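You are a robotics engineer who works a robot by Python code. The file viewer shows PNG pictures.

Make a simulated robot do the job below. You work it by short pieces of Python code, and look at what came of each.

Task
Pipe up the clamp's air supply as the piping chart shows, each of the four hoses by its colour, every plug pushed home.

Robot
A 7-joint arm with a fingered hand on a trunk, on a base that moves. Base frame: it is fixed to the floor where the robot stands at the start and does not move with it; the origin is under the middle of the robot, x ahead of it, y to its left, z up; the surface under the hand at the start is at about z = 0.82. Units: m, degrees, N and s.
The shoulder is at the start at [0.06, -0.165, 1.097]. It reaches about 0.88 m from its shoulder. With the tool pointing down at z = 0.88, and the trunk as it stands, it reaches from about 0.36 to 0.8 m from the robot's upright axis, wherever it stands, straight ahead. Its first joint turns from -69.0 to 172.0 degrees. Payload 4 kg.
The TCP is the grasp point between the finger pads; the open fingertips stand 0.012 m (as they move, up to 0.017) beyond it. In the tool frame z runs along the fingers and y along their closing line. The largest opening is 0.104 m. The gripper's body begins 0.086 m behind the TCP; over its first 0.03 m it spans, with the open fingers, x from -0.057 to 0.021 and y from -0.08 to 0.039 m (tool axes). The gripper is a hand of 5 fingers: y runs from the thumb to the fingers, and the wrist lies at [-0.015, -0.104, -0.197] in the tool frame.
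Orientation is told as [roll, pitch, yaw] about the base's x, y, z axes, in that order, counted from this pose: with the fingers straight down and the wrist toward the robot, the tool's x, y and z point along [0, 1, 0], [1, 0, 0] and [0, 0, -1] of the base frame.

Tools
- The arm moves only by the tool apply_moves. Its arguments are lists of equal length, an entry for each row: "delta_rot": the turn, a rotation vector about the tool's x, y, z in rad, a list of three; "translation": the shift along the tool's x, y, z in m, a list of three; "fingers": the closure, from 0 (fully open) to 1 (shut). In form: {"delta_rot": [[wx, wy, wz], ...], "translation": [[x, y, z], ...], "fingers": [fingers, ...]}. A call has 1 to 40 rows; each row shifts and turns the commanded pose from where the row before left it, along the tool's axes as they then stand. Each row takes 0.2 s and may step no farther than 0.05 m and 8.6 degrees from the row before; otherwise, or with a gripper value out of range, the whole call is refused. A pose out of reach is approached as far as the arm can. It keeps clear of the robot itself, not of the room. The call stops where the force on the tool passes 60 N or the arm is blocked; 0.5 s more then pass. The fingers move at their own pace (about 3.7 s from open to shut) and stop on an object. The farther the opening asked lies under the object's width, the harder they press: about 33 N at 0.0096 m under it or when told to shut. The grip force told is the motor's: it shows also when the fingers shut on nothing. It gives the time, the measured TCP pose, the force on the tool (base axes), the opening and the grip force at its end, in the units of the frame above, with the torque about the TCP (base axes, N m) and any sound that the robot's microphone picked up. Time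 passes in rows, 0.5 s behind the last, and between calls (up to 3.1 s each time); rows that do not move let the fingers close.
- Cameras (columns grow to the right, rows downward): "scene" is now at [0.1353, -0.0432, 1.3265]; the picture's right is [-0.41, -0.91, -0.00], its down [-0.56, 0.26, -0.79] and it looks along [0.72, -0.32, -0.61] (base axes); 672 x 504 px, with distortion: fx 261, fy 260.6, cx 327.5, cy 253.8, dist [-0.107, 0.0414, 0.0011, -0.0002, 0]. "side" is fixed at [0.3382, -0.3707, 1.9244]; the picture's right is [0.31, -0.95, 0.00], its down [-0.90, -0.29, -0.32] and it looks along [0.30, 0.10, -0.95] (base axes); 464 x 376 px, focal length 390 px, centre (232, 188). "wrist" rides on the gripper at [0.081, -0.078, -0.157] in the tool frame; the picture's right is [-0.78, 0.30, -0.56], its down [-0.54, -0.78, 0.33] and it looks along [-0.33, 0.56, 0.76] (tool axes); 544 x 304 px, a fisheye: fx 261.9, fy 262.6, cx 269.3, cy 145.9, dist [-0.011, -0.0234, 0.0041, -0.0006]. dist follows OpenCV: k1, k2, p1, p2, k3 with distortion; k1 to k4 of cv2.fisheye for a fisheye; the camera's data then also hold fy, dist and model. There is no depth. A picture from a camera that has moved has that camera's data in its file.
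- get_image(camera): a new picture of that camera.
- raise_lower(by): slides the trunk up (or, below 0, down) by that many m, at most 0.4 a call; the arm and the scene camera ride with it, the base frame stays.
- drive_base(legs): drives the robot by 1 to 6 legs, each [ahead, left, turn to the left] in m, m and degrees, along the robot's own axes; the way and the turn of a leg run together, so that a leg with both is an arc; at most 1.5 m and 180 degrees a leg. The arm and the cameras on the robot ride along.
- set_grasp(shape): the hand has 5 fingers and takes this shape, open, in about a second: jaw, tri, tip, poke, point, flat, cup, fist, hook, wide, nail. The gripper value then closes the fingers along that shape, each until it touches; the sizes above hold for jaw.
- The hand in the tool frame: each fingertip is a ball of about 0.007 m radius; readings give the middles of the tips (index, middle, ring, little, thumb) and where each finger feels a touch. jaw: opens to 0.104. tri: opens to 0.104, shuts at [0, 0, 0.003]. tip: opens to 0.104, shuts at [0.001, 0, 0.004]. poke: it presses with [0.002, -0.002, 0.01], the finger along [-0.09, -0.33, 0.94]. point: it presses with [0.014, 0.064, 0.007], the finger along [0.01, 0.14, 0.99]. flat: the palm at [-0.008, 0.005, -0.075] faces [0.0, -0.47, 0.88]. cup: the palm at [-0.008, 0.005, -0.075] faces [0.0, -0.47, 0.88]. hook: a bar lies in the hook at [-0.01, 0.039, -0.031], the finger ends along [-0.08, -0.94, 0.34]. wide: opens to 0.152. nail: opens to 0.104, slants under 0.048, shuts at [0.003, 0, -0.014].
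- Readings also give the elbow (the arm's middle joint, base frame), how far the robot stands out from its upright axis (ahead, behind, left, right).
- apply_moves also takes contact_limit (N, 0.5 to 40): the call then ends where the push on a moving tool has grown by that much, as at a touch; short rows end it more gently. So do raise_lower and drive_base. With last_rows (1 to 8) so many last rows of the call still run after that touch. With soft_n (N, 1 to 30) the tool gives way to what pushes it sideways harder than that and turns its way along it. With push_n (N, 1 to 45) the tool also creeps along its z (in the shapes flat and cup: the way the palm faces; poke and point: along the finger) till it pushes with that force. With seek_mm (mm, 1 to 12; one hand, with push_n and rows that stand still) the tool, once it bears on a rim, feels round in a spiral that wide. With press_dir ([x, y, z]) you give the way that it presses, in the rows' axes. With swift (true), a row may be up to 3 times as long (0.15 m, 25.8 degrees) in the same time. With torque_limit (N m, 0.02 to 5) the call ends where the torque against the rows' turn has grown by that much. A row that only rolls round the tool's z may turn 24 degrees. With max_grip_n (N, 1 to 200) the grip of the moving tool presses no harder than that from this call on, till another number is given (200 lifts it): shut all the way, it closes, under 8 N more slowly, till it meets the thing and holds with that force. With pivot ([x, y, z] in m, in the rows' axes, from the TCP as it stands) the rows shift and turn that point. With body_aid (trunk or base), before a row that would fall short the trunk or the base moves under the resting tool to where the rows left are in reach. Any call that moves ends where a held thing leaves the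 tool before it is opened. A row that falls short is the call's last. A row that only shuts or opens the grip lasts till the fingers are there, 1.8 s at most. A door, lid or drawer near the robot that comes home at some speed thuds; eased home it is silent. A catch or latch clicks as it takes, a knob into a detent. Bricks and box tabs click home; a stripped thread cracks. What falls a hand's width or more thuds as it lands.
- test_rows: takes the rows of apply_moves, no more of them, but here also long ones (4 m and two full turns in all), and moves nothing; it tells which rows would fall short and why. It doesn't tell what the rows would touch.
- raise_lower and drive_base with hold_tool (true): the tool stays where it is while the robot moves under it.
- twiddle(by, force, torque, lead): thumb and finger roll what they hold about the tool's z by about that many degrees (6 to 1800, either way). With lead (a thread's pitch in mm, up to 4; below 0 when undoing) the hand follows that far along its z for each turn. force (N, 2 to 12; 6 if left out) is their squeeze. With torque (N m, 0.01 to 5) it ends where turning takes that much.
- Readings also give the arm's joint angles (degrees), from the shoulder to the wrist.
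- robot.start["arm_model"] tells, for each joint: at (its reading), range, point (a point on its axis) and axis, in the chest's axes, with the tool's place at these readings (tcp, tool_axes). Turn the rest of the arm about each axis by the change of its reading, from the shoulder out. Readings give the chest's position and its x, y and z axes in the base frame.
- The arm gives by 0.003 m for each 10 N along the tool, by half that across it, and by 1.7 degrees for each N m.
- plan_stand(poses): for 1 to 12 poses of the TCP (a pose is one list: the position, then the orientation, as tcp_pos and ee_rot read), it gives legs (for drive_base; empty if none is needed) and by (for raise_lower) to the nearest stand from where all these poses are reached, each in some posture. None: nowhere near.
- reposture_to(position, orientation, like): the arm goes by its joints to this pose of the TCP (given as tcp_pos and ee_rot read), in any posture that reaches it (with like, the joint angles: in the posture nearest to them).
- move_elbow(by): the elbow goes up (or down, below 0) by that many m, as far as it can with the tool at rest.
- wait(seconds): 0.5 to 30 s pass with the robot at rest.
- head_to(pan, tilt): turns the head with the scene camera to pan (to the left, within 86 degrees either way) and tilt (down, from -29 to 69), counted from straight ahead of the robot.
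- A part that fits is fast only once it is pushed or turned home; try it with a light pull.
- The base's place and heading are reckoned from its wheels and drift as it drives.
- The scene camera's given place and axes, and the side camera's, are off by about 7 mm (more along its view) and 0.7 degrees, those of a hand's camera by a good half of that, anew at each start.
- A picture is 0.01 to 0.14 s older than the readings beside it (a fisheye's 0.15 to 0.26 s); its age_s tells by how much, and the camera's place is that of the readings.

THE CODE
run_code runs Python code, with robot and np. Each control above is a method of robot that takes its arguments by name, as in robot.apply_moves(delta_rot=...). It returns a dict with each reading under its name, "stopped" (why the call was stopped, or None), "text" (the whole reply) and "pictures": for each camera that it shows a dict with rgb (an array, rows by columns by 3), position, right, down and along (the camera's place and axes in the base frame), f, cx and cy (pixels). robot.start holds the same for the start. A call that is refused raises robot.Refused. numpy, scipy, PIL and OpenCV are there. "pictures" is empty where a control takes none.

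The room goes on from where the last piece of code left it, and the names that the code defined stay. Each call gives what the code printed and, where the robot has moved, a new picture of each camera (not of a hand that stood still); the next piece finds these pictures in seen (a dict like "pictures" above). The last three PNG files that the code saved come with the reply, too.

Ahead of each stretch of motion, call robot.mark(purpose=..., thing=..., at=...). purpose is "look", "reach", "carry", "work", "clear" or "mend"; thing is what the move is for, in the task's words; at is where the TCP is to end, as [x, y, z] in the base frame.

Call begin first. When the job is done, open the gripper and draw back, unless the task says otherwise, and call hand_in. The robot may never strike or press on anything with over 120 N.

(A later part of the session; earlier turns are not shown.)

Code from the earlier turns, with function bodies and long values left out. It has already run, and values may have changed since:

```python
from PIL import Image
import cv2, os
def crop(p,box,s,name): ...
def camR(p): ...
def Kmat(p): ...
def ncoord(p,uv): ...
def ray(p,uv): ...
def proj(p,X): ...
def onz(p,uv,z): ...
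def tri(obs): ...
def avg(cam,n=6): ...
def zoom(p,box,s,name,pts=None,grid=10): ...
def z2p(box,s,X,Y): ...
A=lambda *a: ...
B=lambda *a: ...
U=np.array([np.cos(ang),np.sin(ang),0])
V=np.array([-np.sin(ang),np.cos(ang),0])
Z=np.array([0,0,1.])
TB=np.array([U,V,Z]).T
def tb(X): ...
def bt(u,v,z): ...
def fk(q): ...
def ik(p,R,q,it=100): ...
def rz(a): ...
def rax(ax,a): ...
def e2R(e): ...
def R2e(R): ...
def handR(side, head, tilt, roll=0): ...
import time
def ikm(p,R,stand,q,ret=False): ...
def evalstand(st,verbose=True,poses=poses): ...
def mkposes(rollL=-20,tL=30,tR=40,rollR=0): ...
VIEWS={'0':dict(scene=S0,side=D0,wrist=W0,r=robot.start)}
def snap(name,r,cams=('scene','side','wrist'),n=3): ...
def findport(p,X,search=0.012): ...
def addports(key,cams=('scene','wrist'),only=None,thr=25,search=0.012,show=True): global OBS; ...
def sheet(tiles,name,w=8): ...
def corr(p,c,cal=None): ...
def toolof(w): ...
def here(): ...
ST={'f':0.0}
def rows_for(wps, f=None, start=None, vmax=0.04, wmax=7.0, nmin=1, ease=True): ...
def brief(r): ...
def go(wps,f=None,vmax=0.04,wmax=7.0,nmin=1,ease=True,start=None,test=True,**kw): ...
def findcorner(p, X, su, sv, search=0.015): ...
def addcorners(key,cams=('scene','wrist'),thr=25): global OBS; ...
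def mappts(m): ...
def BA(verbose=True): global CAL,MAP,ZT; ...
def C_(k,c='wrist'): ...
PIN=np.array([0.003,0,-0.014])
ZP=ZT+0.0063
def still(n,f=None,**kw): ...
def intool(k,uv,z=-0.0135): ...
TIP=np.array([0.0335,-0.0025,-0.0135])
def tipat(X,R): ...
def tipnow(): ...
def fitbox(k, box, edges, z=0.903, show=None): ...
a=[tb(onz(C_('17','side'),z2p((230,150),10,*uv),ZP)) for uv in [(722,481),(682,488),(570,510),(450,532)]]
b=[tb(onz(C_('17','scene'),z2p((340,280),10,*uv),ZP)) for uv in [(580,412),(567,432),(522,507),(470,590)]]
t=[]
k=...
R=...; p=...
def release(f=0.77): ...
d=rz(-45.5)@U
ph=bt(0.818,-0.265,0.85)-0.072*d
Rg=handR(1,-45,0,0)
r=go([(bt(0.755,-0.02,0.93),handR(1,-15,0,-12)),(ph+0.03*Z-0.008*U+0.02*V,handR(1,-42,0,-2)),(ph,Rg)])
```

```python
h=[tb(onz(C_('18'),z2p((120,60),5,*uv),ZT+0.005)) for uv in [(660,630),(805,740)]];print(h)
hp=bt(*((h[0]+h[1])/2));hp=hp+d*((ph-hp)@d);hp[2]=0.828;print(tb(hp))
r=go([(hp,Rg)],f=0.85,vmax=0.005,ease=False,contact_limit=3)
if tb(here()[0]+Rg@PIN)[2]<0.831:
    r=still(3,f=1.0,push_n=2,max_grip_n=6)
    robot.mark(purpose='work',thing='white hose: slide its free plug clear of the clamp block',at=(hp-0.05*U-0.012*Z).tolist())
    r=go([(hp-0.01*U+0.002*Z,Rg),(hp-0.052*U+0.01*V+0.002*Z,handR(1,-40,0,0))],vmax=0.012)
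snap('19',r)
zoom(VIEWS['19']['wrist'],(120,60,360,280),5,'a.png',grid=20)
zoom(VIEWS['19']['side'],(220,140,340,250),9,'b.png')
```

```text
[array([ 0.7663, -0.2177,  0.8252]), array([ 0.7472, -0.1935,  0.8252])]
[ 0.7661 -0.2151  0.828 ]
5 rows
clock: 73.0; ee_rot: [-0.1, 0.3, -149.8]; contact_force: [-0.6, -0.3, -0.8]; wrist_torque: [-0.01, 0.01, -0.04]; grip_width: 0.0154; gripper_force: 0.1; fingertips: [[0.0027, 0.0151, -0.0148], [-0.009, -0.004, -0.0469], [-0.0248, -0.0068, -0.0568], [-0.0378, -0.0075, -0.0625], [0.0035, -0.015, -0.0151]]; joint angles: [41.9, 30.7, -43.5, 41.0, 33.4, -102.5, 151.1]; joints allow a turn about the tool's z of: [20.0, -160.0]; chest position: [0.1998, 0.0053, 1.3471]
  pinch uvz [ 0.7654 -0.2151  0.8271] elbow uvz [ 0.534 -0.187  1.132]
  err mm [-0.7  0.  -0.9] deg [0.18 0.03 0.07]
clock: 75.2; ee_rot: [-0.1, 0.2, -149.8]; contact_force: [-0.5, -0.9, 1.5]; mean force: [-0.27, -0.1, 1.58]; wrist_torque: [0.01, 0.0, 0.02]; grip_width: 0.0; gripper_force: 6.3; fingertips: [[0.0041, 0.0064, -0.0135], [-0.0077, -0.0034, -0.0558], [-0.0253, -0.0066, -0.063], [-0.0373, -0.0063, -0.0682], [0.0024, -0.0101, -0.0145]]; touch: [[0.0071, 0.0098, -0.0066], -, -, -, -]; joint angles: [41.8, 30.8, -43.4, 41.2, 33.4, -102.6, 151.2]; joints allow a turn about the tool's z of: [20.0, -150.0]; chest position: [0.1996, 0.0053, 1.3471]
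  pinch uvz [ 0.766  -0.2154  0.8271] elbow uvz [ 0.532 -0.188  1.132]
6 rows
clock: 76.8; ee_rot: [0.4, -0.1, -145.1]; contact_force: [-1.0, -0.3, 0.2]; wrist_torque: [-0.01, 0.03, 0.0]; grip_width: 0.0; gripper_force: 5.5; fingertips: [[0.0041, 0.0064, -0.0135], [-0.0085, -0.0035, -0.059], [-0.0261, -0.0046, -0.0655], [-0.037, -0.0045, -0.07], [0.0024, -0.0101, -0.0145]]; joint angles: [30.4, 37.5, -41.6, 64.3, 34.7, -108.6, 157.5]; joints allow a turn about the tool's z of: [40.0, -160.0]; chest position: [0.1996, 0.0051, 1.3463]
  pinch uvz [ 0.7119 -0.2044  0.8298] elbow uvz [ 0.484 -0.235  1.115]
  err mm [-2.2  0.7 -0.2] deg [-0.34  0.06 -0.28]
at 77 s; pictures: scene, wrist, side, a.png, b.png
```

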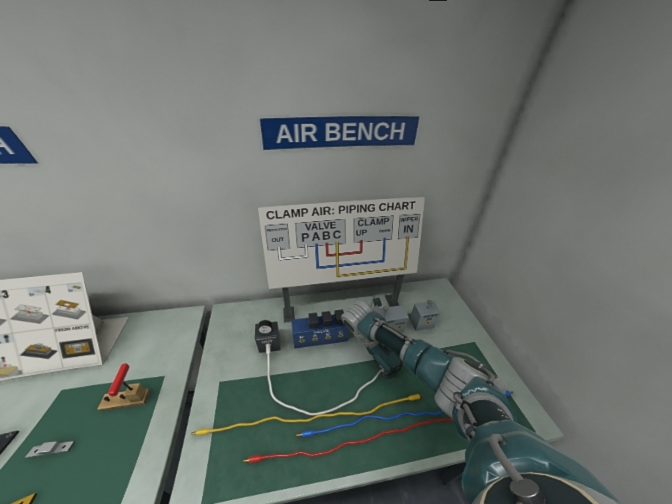

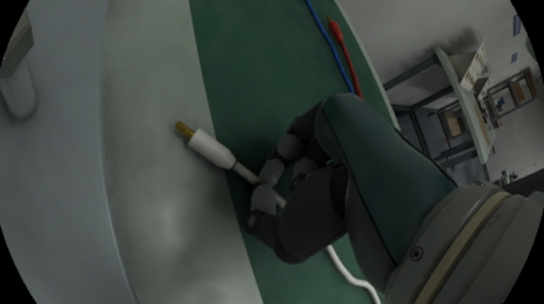

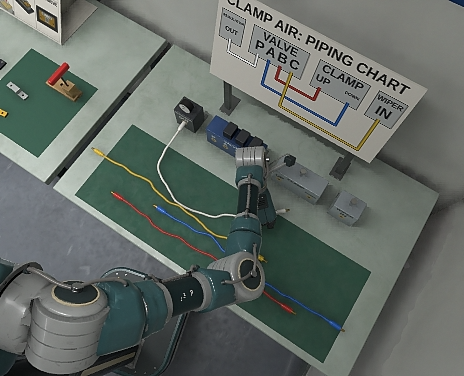

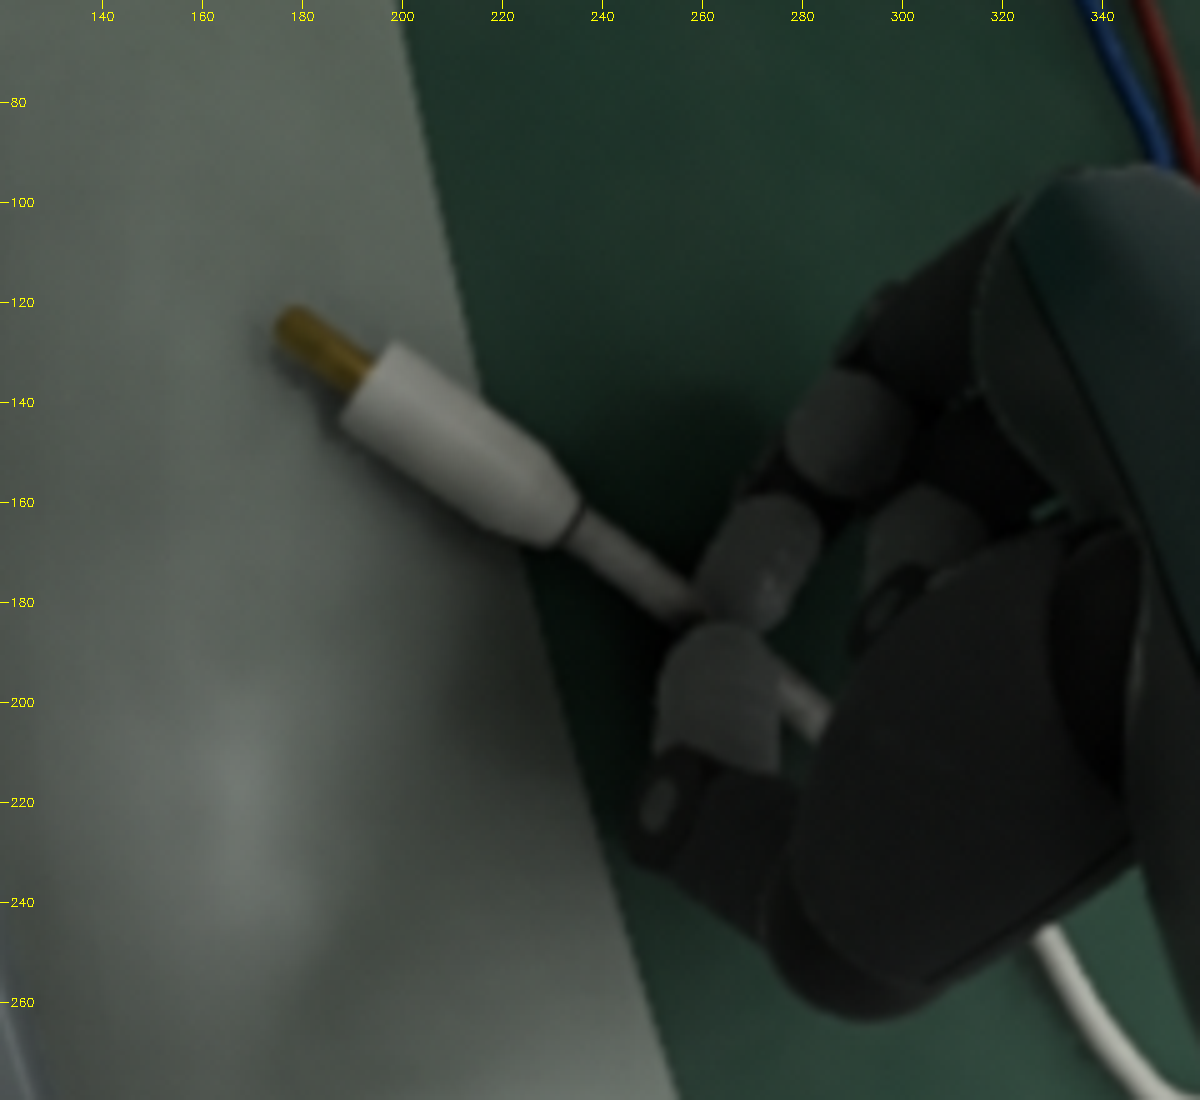

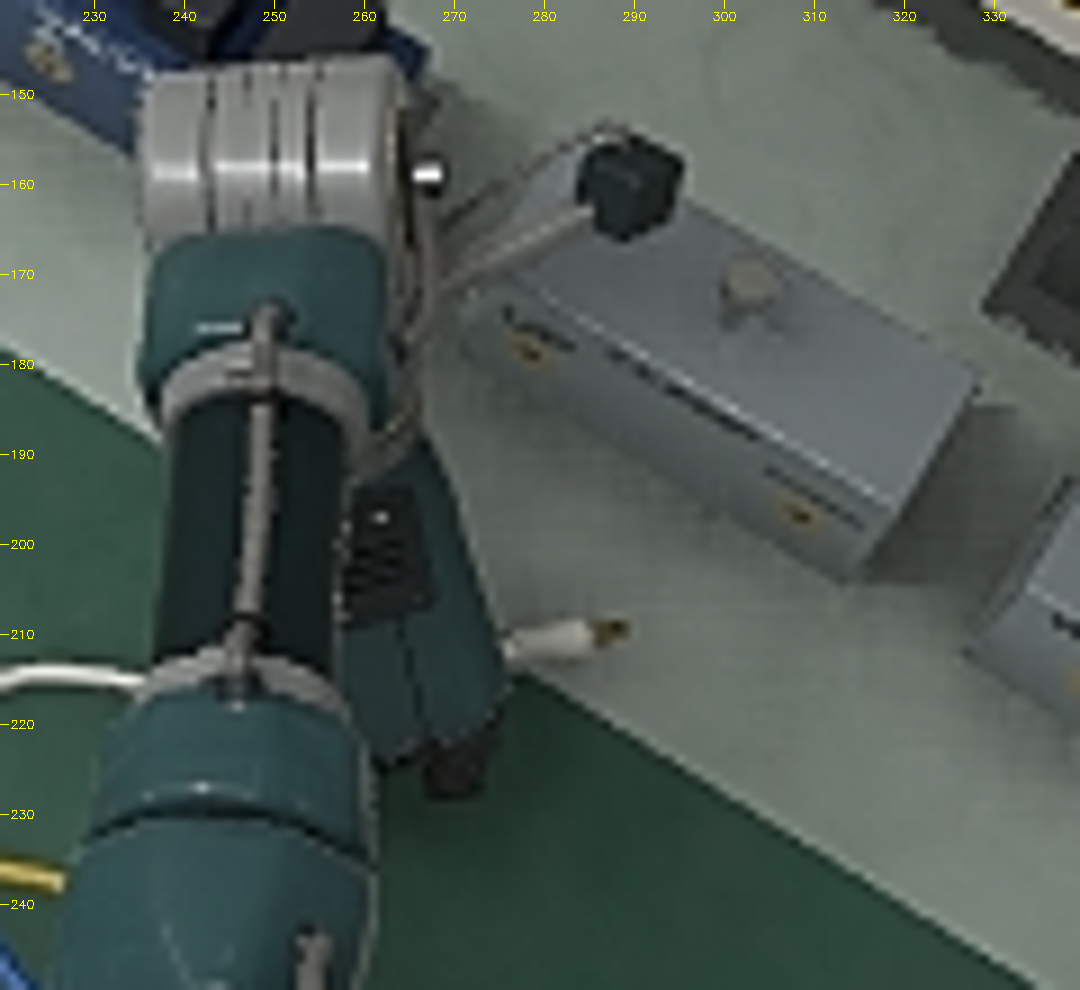

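```python
def plugpose(k,c,tipuv,frontuv,backuv):
    a=[onz(C_(k,c),uv,ZP) for uv in (tipuv,frontuv,backuv)];d=a[0]-a[2];d/=np.linalg.norm(d)
    m=np.mean(a,0);fr=m+d*((a[1]-m)@d);h=np.degrees(np.arctan2(d@V,d@U))
    print('front',tb(fr),'head',round(h,1),'stem',np.linalg.norm(a[0]-a[1]).round(4),'body',np.linalg.norm(a[2]-a[1]).round(4));return fr,d,h
zz=lambda *a:z2p((120,60),5,*a)
fr,d,h=plugpose('19','wrist',zz(280,315),zz(368,381),zz(570,524))
g=fr-0.0175*d;g[2]=0.833;Rg=handR(1,h,0,0)
robot.mark(purpose='reach',thing='white hose, right plug',at=[g[0],g[1],0.813])
p,R=here()
rows=rows_for([(g,Rg)],f=0.77,vmax=0.015)
for k_,z_ in (('delta_rot',[0,0,0]),('translation',[0,0,0]),('fingers',0.77)):rows[k_].insert(0,z_)
r=robot.apply_moves(**rows,max_grip_n=16);ST['f']=0.77;brief(r);print(tb(g))
snap('20',r)
def nominal(k):
    p,R=toolof(VIEWS[k]['wrist']);X=np.array([p+R@np.array([x,-0.001,0]) for x in (0.0345,0.020,0.003,-0.013)]);X[:,2]=ZP;return proj(C_(k),X)
zoom(VIEWS['20']['wrist'],(200,120,340,260),8,'a.png',nominal('20'))
```

```text
front [ 0.7557 -0.2443  0.8265] head -43.4 stem 0.0142 body 0.0327
clock: 78.8; ee_rot: [0.1, 0.1, -147.7]; contact_force: [0.1, 0.4, -1.0]; wrist_torque: [-0.02, -0.01, 0.02]; grip_width: 0.0235; gripper_force: 0.0; fingertips: [[0.0021, 0.0183, -0.0142], [-0.0078, -0.0038, -0.0468], [-0.0252, -0.0073, -0.0544], [-0.0374, -0.0082, -0.0616], [0.0015, -0.02, -0.0146]]; joint angles: [36.1, 35.9, -41.2, 52.1, 33.7, -105.1, 151.9]; joints allow a turn about the tool's z of: [50.0, -150.0]; chest position: [0.2001, 0.005, 1.3463]
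  pinch uvz [ 0.7454 -0.2318  0.8329] elbow uvz [ 0.51  -0.22   1.126]
[ 0.743  -0.2323  0.833 ]
at 79 s; pictures: scene, wrist, side, a.png
```

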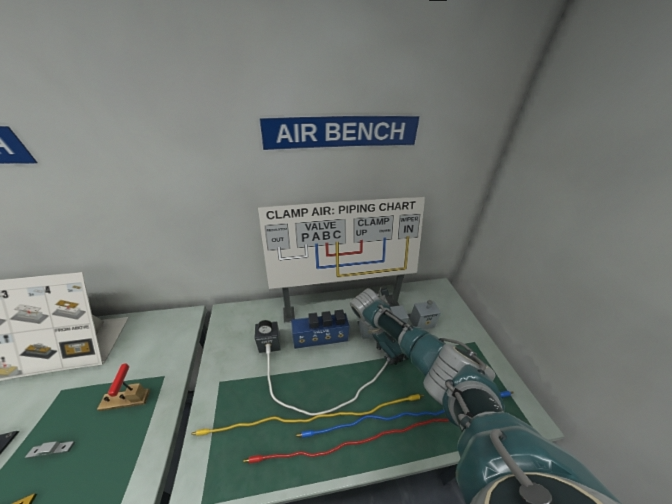

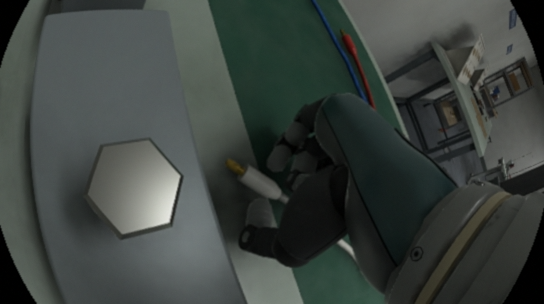

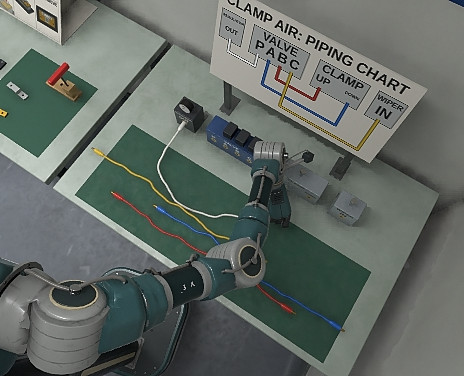

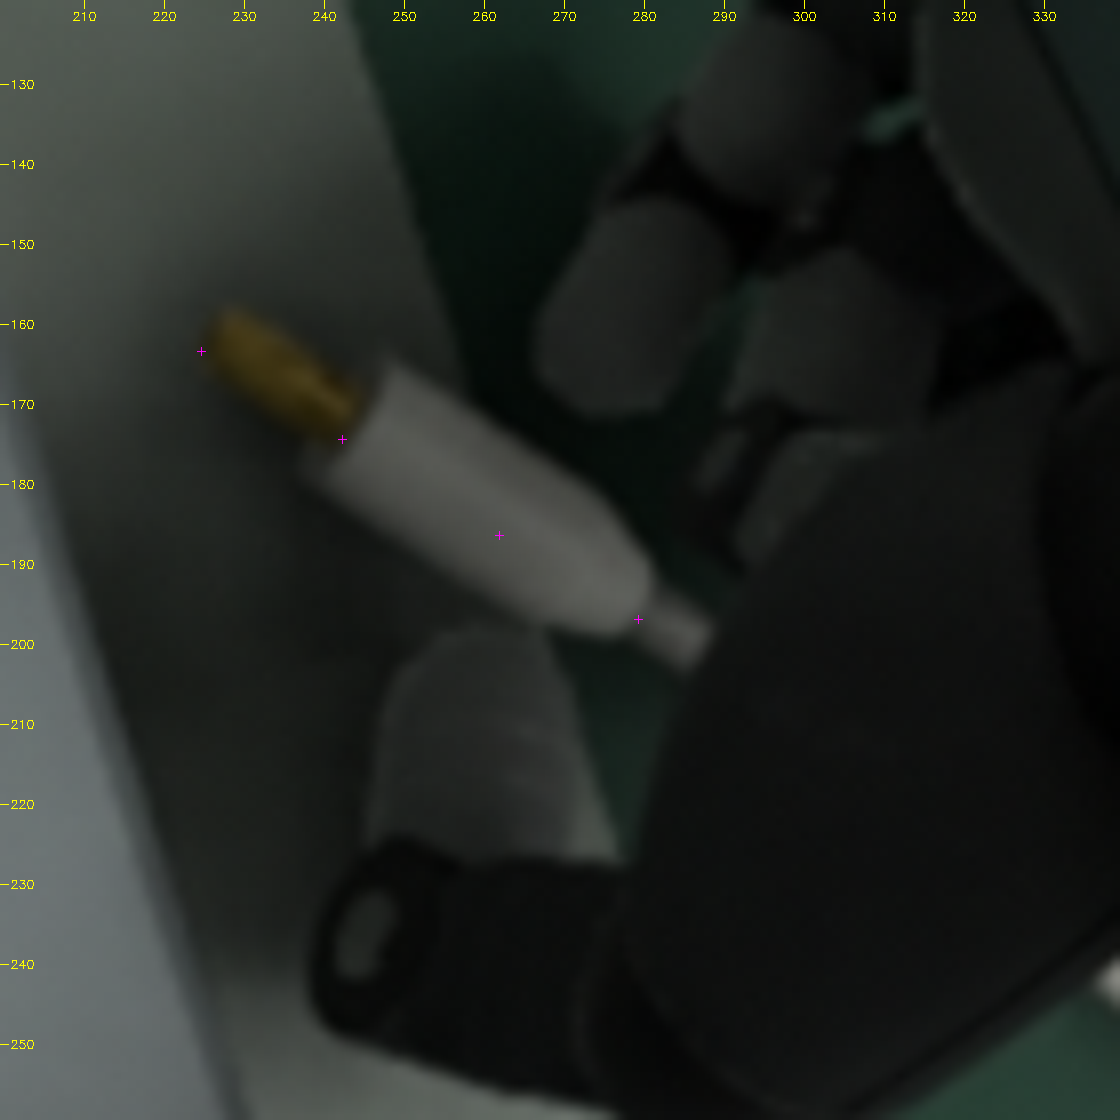

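```python
from scipy.optimize import minimize
NS=19;LS=0.0317   # node 0 and NS: fronts of the plug bodies
def relax(X,fix,EI=6e-4,mu=0.8):
    # X (NS+1,3) in u,v,height; fix: {node:pos}; weight per length 1
    X0=X.copy();n=len(X);w=np.full(n,LS);w[[0,1,-1,-2]]*=2.0
    kb=EI/LS**3;ks=3e4*LS;kf=300.
    N=np.clip(-X0[:,2]*kf,0,None);eps=1e-4
    X=X.copy()
    for i,p_ in fix.items():X[i]=p_
    fr=np.array([i not in fix for i in range(n)]);m=np.repeat(fr,3)
    D2=np.diff(np.eye(n),2,axis=0);KB=kb*D2.T@D2;KB3=np.kron(KB,np.eye(3))
    def E(X):
        l=np.linalg.norm(np.diff(X,axis=0),axis=1);s=np.sqrt(((X-X0)[:,:2]**2).sum(1)+eps**2)
        return .5*np.sum(X*(KB@X))+.5*ks*((l-LS)**2).sum()+w@X[:,2]+.5*kf*(np.minimum(X[:,2],0)**2).sum()+mu*N@s
    for it in range(120):
        e=np.diff(X,axis=0);l=np.linalg.norm(e,axis=1);t=e/l[:,None];G=KB@X;f=ks*(l-LS)[:,None]*t;G[1:]+=f;G[:-1]-=f
        dd=(X-X0)[:,:2];s=np.sqrt((dd**2).sum(1)+eps**2);G[:,:2]+=(mu*N/s)[:,None]*dd;G[:,2]+=w+kf*np.minimum(X[:,2],0)
        J=np.zeros((n-1,n,3));ii=np.arange(n-1);J[ii,ii]=-t;J[ii,ii+1]=t;J=J.reshape(n-1,-1)
        H=KB3+ks*J.T@J+np.diag(np.c_[mu*N/s,mu*N/s,kf*(X[:,2]<0)].ravel()+0.3)
        dx=np.zeros(3*n);dx[m]=-np.linalg.solve(H[np.ix_(m,m)],G.ravel()[m]);dx=dx.reshape(n,3);a=1.5;e0=E(X)
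        while E(X+a*dx)>e0 and a>1e-3:a/=2
        X=X+a*dx
        if np.abs(a*dx).max()<1e-5:break
    return X
def endfix(end,u,v,h,hd):
    d=np.array([np.cos(np.radians(hd)),np.sin(np.radians(hd)),0]);c=np.array([u,v,h])
    return {0:c+d*LS/2,1:c-d*LS/2} if end=='L' else {NS:c+d*LS/2,NS-1:c-d*LS/2}
def endpose(X,end):
    a,b=(X[0],X[1]) if end=='L' else (X[-1],X[-2]);return np.r_[(a+b)/2,np.degrees(np.arctan2(*(a-b)[1::-1]))]
def simcarry(X,end,path,other=False,**kw):
    cur=endpose(X,end);o={}
    if other:o={i:X[i] for i in ((NS,NS-1) if end=='L' else (0,1))}
    for w in path:
        w=np.array(w,float);n=int(max(np.linalg.norm(w[:3]-cur[:3])/0.012,abs(w[3]-cur[3])/6))+1
        for t in np.linspace(0,1,n+1)[1:]:X=relax(X,{**o,**endfix(end,*(cur+(w-cur)*t))},**kw)
        cur=w
    return X
def straight(u,vl):
    X=np.c_[np.full(NS+1,u),vl-LS*np.arange(NS+1),np.full(NS+1,-1e-4)];return relax(X,{})
def drawh(k,Xs,name=None,box=(60,70,400,370),s=3):
    im=zoom(VIEWS[k]['side'],box,s,None,grid=0)
    for X,col in zip(Xs,[(255,0,255),(0,255,255),(255,128,0),(0,255,0),(0,0,0)]*3):
        q=(proj(C_(k,'side'),(X+[0,0,ZT+0.004])@TB.T)-box[:2]+0.5)*s;cv2.polylines(im,[q.astype(np.int32)],False,col,1,cv2.LINE_AA)
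    if name:Image.fromarray(im).save(name)
    return im
t=time.time();out={}
for EI,mu in [(3e-4,.8),(8e-4,.8),(1.5e-3,.5)]:
    kw=dict(EI=EI,mu=mu);X=straight(0.79,0.264)
    X1=simcarry(X,'L',[(0.79,0.248,0.03,90),(0.69,.265,.045,94),(.62,.315,.05,97)],**kw)
    X2=simcarry(X1,'L',[(.68,.27,.07,55),(.725,.19,.055,15),(.755,.154,.036,0),(.803,.153,.036,0)],**kw)
    e=endpose(X2,'R');X3=simcarry(X2,'R',[(.744,-.232,0,-43)],True,**kw)
    out[EI]=(X1,X2,X3);print(endpose(X1,'R'),e,time.time()-t)
sheet([drawh(k,[o[i] for o in out.values()],box=(80,80,340,260)) for i,k in enumerate(['11','18','20'])],'a.png',2)
```

```text
[  0.786   -0.226   -0.0002 -81.8965] [  0.7861  -0.2258  -0.0002 -81.6763] 0.23200440406799316
[  0.787   -0.2272  -0.0002 -79.8657] [  0.7873  -0.2285  -0.0002 -79.473 ] 0.38170742988586426
[  0.7894  -0.2258  -0.0002 -76.4476] [  0.8166  -0.254   -0.0002 -57.6984] 0.612250804901123
at 79 s; pictures: a.png
```

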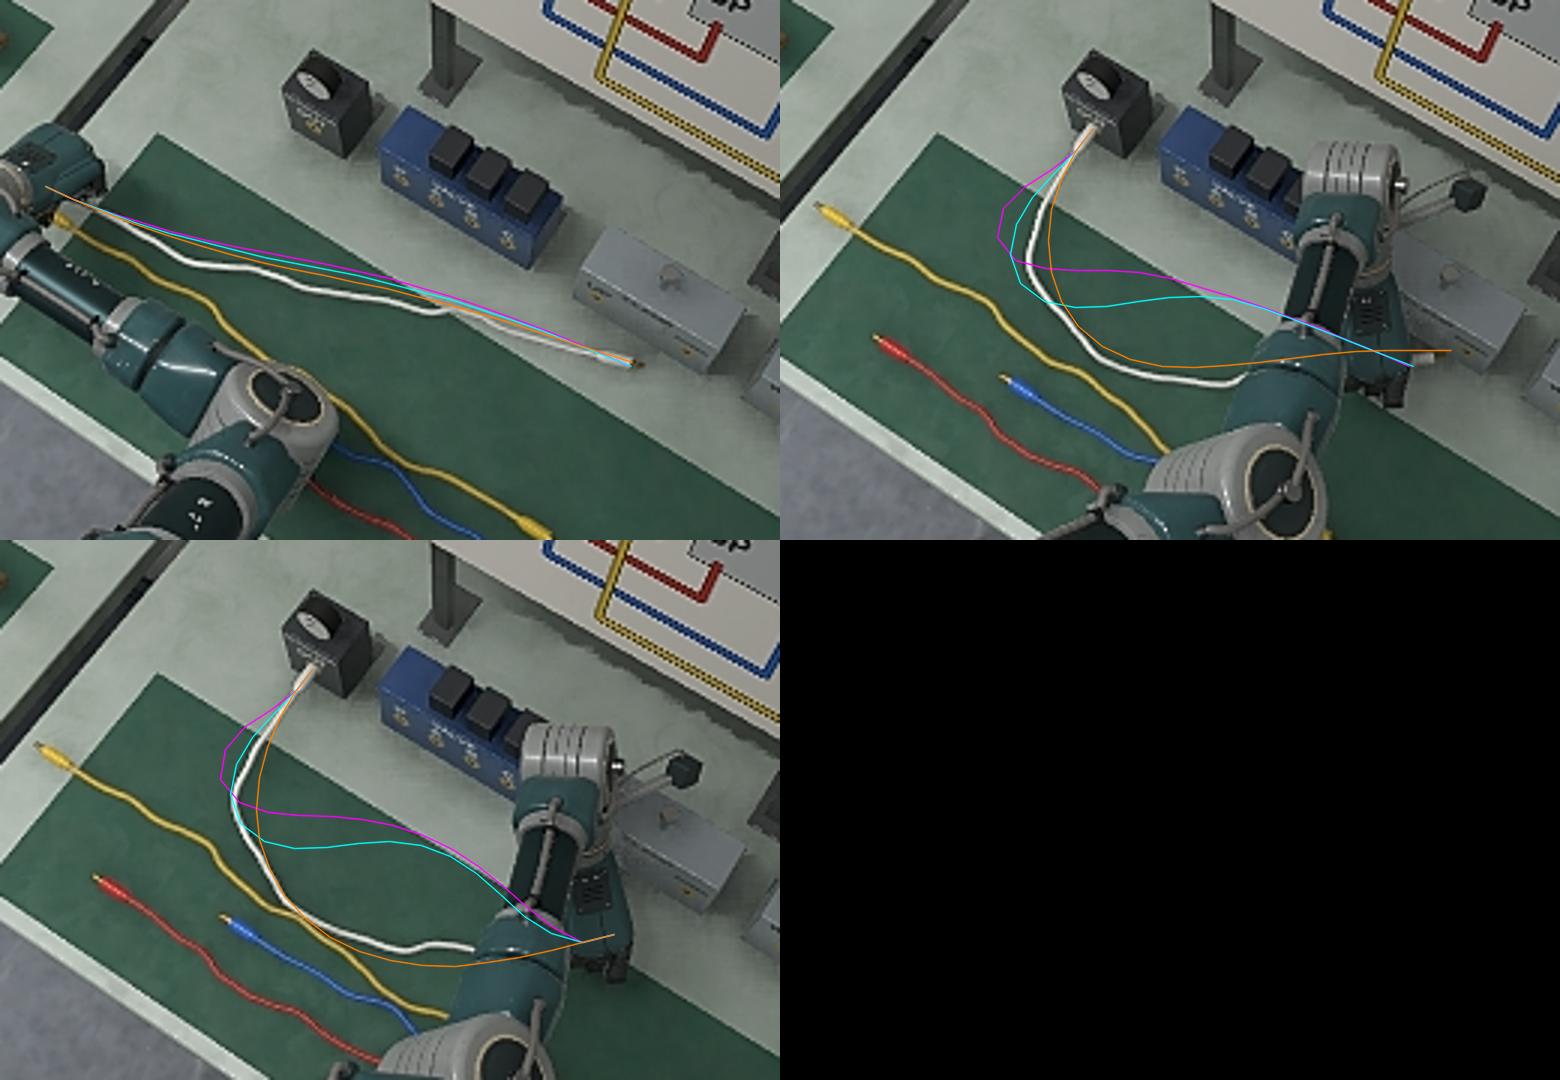

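```python
KW=dict(EI=1.4e-3,mu=0.42)
X=straight(0.79,0.264)
X=simcarry(X,'L',[(0.79,0.248,0.03,90),(0.69,.265,.045,94),(.62,.315,.05,97),(.68,.27,.07,55),(.725,.19,.055,15),(.755,.154,.036,0),(.803,.153,.036,0)],**KW)
XW=simcarry(X,'R',[(.744,-.232,0,-43)],True,**KW)
def plot(Xs,title=''):
    im=np.full((450,1050,3),255,np.uint8);f=lambda P:np.c_[(0.42-P[:,1])*1000,(0.87-P[:,0])*1000].astype(np.int32)
    for u,a,b,c in [(0.6,.345,-.265,(200,200,0)),(0.556,.073,-.533,(0,0,255)),(0.523,.205,-.403,(255,0,0)),(0.435,.4,-.6,(0,0,0)),(0.819,.19,-.42,(0,0,0))]:
        cv2.polylines(im,[f(np.array([[u,a],[u,b]]))],False,c,1)
    for X,col in zip(Xs,[(255,0,255),(0,180,180),(255,128,0),(0,160,0),(0,0,0)]*3):
        cv2.polylines(im,[f(X)],False,col,2,cv2.LINE_AA)
        for e in (X[:2],X[-2:]):cv2.polylines(im,[f(e)],False,col,8)
    cv2.putText(im,title,(5,20),0,0.6,(0,0,0),1);return im
end=[(.755,.047,.036,0),(.803,.047,.036,0)]
A_=[simcarry(XW,'R',p_+end,True,**KW) for p_ in [
 [(.744,-.232,.036,-43),(.76,-.1,.04,-25)],
 [(.744,-.232,.036,-43),(.76,-.2,.04,20),(.77,0,.04,50)],
 [(.744,-.232,.036,-43),(.76,0,.08,-43),(.75,.15,.09,-20)],
 [(.744,-.232,.036,-43),(.76,-.1,.2,-25),(.76,.05,.2,0)]]]
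Y=straight(0.6,0.342)
end=[(.755,-.385,.036,0),(.803,-.385,.036,0)]
B_=[simcarry(Y,'R',[(.6,-.245,.036,-90)]+p_+end,**KW) for p_ in [[(.70,-.36,.04,-50)],[(.72,-.45,.04,-60)],[(.72,-.51,.05,-50)]]]
Bl=straight(0.556,0.073)
C__=[simcarry(Bl,'L',[(.556,.057,.04,90),(.68,.03,.05,50),(.755,.005,.036,0),(.803,.005,.036,0)],**KW)]
Rd=straight(0.523,0.205)
C__+=[simcarry(Rd,'L',[(.523,.19,.04,90),(.70,.08,.08,50),(.755,-.037,.036,0),(.803,-.037,.036,0)],**KW)]
C__+=[simcarry(Rd,'R',[(.523,-.385,.04,-90),(.70,-.28,.08,-50),(.755,-.18,.036,0),(.803,-.18,.036,0)],**KW)]
sheet([plot(A_),plot(B_),plot(C__)],'a.png',1)
print([x[:,2].round(3) for x in A_[:1]])
```

```text
[array([ 0.036,  0.036,  0.031,  0.023,  0.015,  0.009,  0.004,  0.001, -0.   , -0.   , -0.   , -0.   ,  0.001,  0.004,  0.009,  0.015,  0.023,
        0.031,  0.036,  0.036])]
at 79 s; pictures: a.png
```

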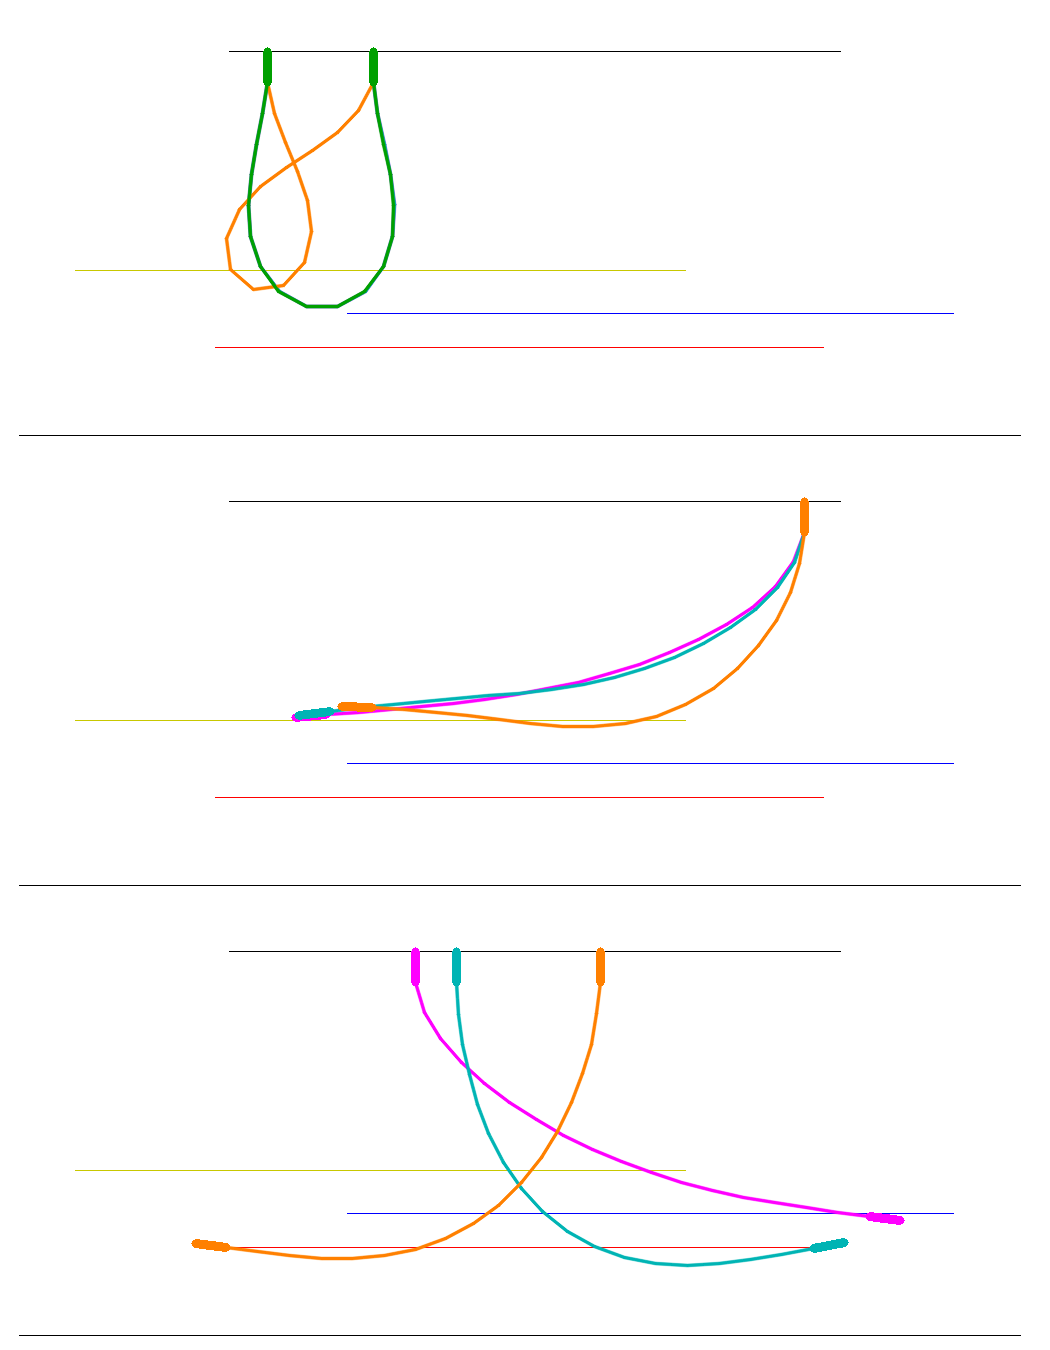

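```python
end=[(.755,-.079,.036,0),(.803,-.079,.036,0)]
PS=[[(.6,.326,.06,90),(.70,.1,.09,50)],
    [(.6,.326,.06,90),(.72,.2,.09,80),(.75,-.06,.06,75)],
    [(.6,.326,.06,90),(.72,.2,.09,80),(.75,-.14,.06,60)],
    [(.6,.326,.06,90),(.66,.2,.08,90),(.68,-.06,.05,90)],
    [(.6,.30,.1,90),(.72,.15,.25,80),(.75,-.06,.2,60)]]
B_=[simcarry(Y,'L',p_+end,**KW) for p_ in PS]
B2=[simcarry(Y,'L',p_,**KW) for p_ in PS]
end=[(.755,-.385,.036,0),(.803,-.385,.036,0)]
B3=[simcarry(Y,'R',[(.6,-.245,.036,-90)]+p_+end,**KW) for p_ in [[(.76,-.53,.12,-40)],[(.76,-.5,.25,-30)],[(.78,-.53,.12,-30),(.78,-.5,.05,0)]]]
sheet([plot(B_),plot(B2),plot(B3)],'a.png',1)
```

```text
at 79 s; pictures: a.png
```

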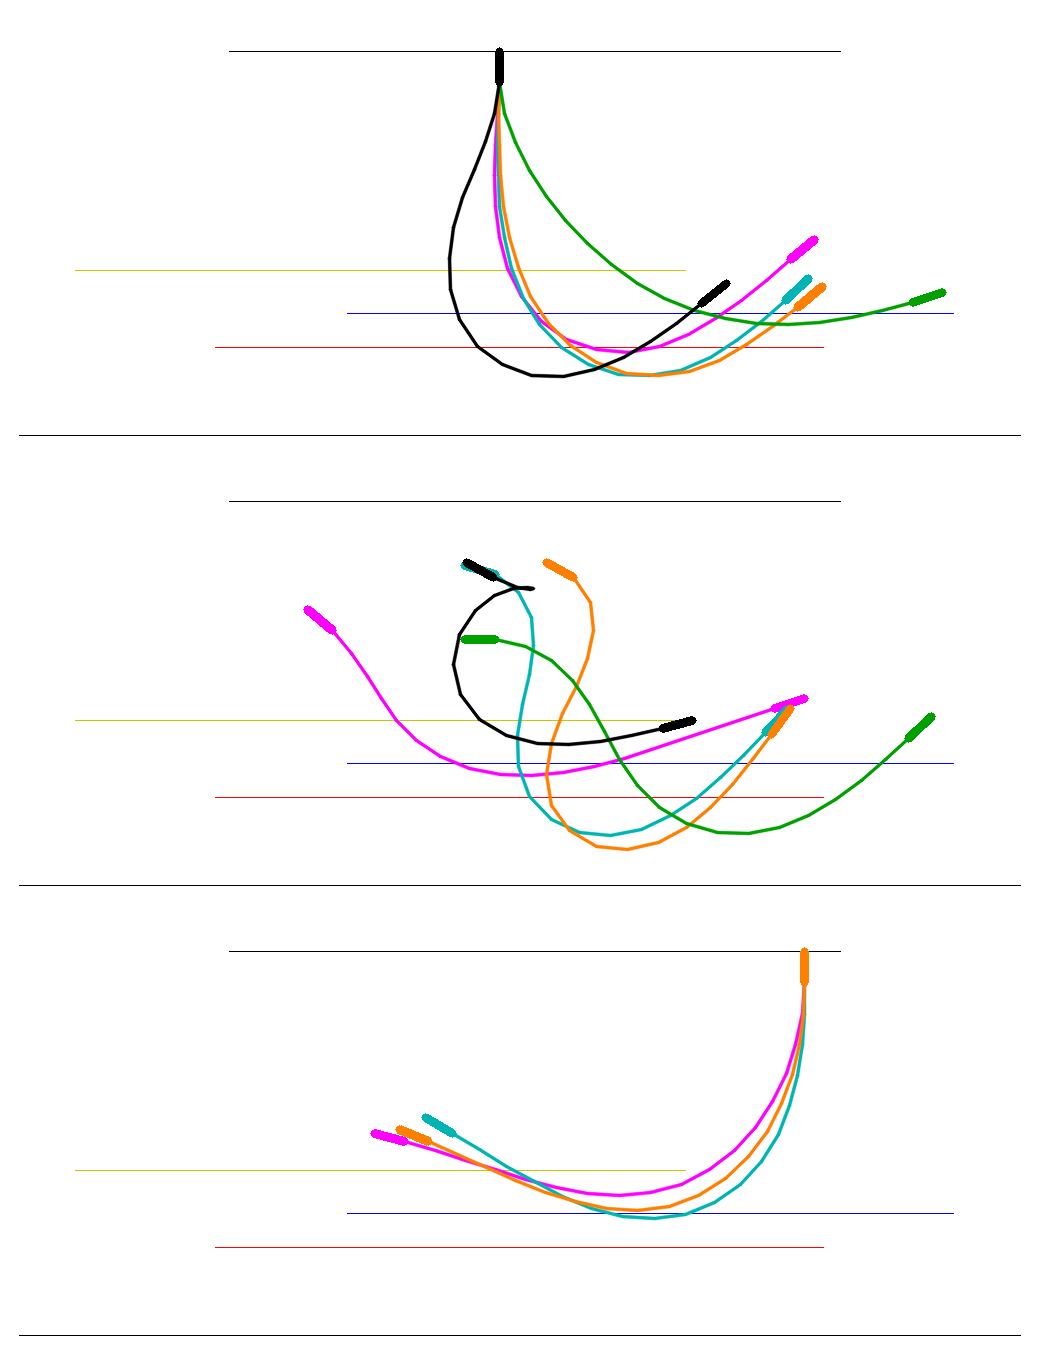

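```python
def here():
    p,R=toolof(robot.get_image(camera='wrist')['pictures']['wrist']);t=np.array(ST['r']['tcp_pos'])
    return ((p+t)/2 if np.linalg.norm(p-t)<0.005 else p),R
_b=brief
def brief(r): ST['r']=r;_b(r)
ST['r']=r
def grip(dx=0,dy=0,dyaw=0):
    p,R=here();dz=(p+R@PIN)[2]-0.8278;n=max(1,int(np.ceil(dz/0.008)))
    r=robot.apply_moves(delta_rot=[[0,0,-np.radians(dyaw)/n]]*n,translation=[[dx/n,dy/n,dz/n]]*n,fingers=[ST['f']]*n);brief(r)
    r=still(3,push_n=3)
    r=still(3,f=1.0,push_n=3,max_grip_n=5);return r
r=grip(0,0.0012)
snap('21',r,cams=('wrist',))
zoom(VIEWS['21']['wrist'],(200,120,340,260),8,'a.png')
if 0.006<r['grip_width']<0.013:
    Ri=handR(1,0,0,-15)
    robot.mark(purpose='carry',thing='white hose, right plug',at=(bt(0.768,0.046,0.86)-Ri@PIN).tolist())
    p,R=here();pn=p+R@PIN
    r=robot.apply_moves(delta_rot=[[0,0,0]]*2,translation=[[0,0,-0.008]]*2,fingers=[1.0]*2);brief(r)
    if r['grip_width']>0.005:
        r=go([(bt(0.752,-0.20,0.86),handR(1,-35,0,-3)),(bt(0.762,-0.05,0.861),handR(1,-10,0,-12)),tipat(bt(0.80,0.046,0.8605),Ri)],vmax=0.025,max_grip_n=10);tipnow()
    snap('22',r)
    zoom(VIEWS['22']['wrist'],(120,60,320,240),6,'b.png',grid=20)
    zoom(VIEWS['22']['side'],(80,60,380,300),4,'c.png',grid=20)
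```

```text
clock: 79.5; ee_rot: [-0.1, 0.3, -147.9]; contact_force: [-0.2, -0.7, -0.7]; wrist_torque: [-0.02, -0.01, -0.01]; grip_width: 0.0235; gripper_force: 0.1; fingertips: [[0.0021, 0.0183, -0.0142], [-0.0078, -0.0038, -0.0468], [-0.0252, -0.0073, -0.0544], [-0.0374, -0.0082, -0.0616], [0.0015, -0.02, -0.0146]]; joint angles: [36.1, 35.5, -41.2, 51.0, 33.5, -104.3, 151.6]; joints allow a turn about the tool's z of: [40.0, -150.0]; chest position: [0.2, 0.005, 1.3463]
  pinch uvz [ 0.7445 -0.2342  0.8279] elbow uvz [ 0.511 -0.221  1.123]
clock: 80.2; ee_rot: [0.0, 0.3, -147.9]; contact_force: [-0.8, 0.0, 3.4]; mean force: [0.23, -0.14, 1.66]; wrist_torque: [0.0, 0.01, 0.01]; grip_width: 0.0237; gripper_force: 0.1; fingertips: [[0.0021, 0.0183, -0.0142], [-0.0078, -0.0038, -0.0468], [-0.0252, -0.0073, -0.0544], [-0.0374, -0.0082, -0.0616], [0.0015, -0.02, -0.0146]]; touch: [[0.0059, 0.0149, -0.0069], -, -, -, [0.0016, -0.0189, -0.0075]]; joint angles: [36.1, 35.3, -41.3, 50.6, 33.4, -104.0, 151.5]; joints allow a turn about the tool's z of: [40.0, -150.0]; chest position: [0.1995, 0.0056, 1.3464]
  pinch uvz [ 0.7452 -0.2336  0.8268] elbow uvz [ 0.506 -0.218  1.127]
clock: 82.2; ee_rot: [0.0, 0.2, -147.9]; contact_force: [0.1, 0.0, 2.4]; mean force: [-0.89, -0.08, 2.31]; wrist_torque: [-0.03, 0.04, -0.02]; grip_width: 0.0089; gripper_force: 5.1; fingertips: [[0.0034, 0.0099, -0.0144], [-0.0084, -0.0037, -0.0551], [-0.0249, -0.0057, -0.0616], [-0.0375, -0.0068, -0.0682], [0.0034, -0.0134, -0.0152]]; touch: [[0.0057, 0.0094, -0.0112], -, -, -, [0.003, -0.0073, -0.0148]]; joint angles: [36.2, 35.3, -41.3, 50.5, 33.4, -104.0, 151.4]; joints allow a turn about the tool's z of: [40.0, -150.0]; chest position: [0.1996, 0.0051, 1.3463]
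  pinch uvz [ 0.7459 -0.2338  0.8267] elbow uvz [ 0.506 -0.218  1.127]
clock: 83.0; ee_rot: [0.1, 0.2, -147.7]; contact_force: [0.8, -0.7, 0.4]; wrist_torque: [0.02, -0.01, 0.03]; grip_width: 0.0083; gripper_force: 5.1; fingertips: [[0.0027, 0.0107, -0.0141], [-0.0073, -0.0027, -0.0571], [-0.0246, -0.0051, -0.0639], [-0.0372, -0.0062, -0.0695], [0.0034, -0.0134, -0.0152]]; touch: [[0.003, 0.0059, -0.0136], -, -, -, [0.0029, -0.0057, -0.0153]]; joint angles: [35.6, 36.8, -40.4, 54.6, 33.9, -106.8, 152.2]; joints allow a turn about the tool's z of: [40.0, -150.0]; chest position: [0.2, 0.0049, 1.3463]
  pinch uvz [ 0.7435 -0.2324  0.8419] elbow uvz [ 0.507 -0.227  1.13 ]
12 rows
clock: 86.1; ee_rot: [0.3, 15.0, -104.9]; contact_force: [0.1, -0.2, 0.5]; wrist_torque: [0.05, -0.02, 0.04]; grip_width: 0.0059; gripper_force: 9.7; fingertips: [[0.0031, 0.0087, -0.0132], [-0.0078, -0.0025, -0.0594], [-0.0244, -0.005, -0.0654], [-0.0373, -0.0056, -0.0697], [0.0019, -0.013, -0.015]]; touch: [[0.0023, 0.0043, -0.0126], -, -, -, [0.0025, -0.0082, -0.0144]]; joint angles: [41.0, 21.0, -52.6, 68.2, 28.6, -101.0, 138.2]; joints allow a turn about the tool's z of: [70.0, -240.0]; chest position: [0.2001, 0.0053, 1.3465]
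  pinch uvz [0.7705 0.0418 0.861 ] elbow uvz [ 0.529 -0.132  1.108]
  err mm [ 1.  -1.6  0.8] deg [-0.1  -0.2  -0.21]
  tip [0.801  0.0442 0.8613]
at 89 s; pictures: scene, wrist, side, a.png, b.png, c.png
```

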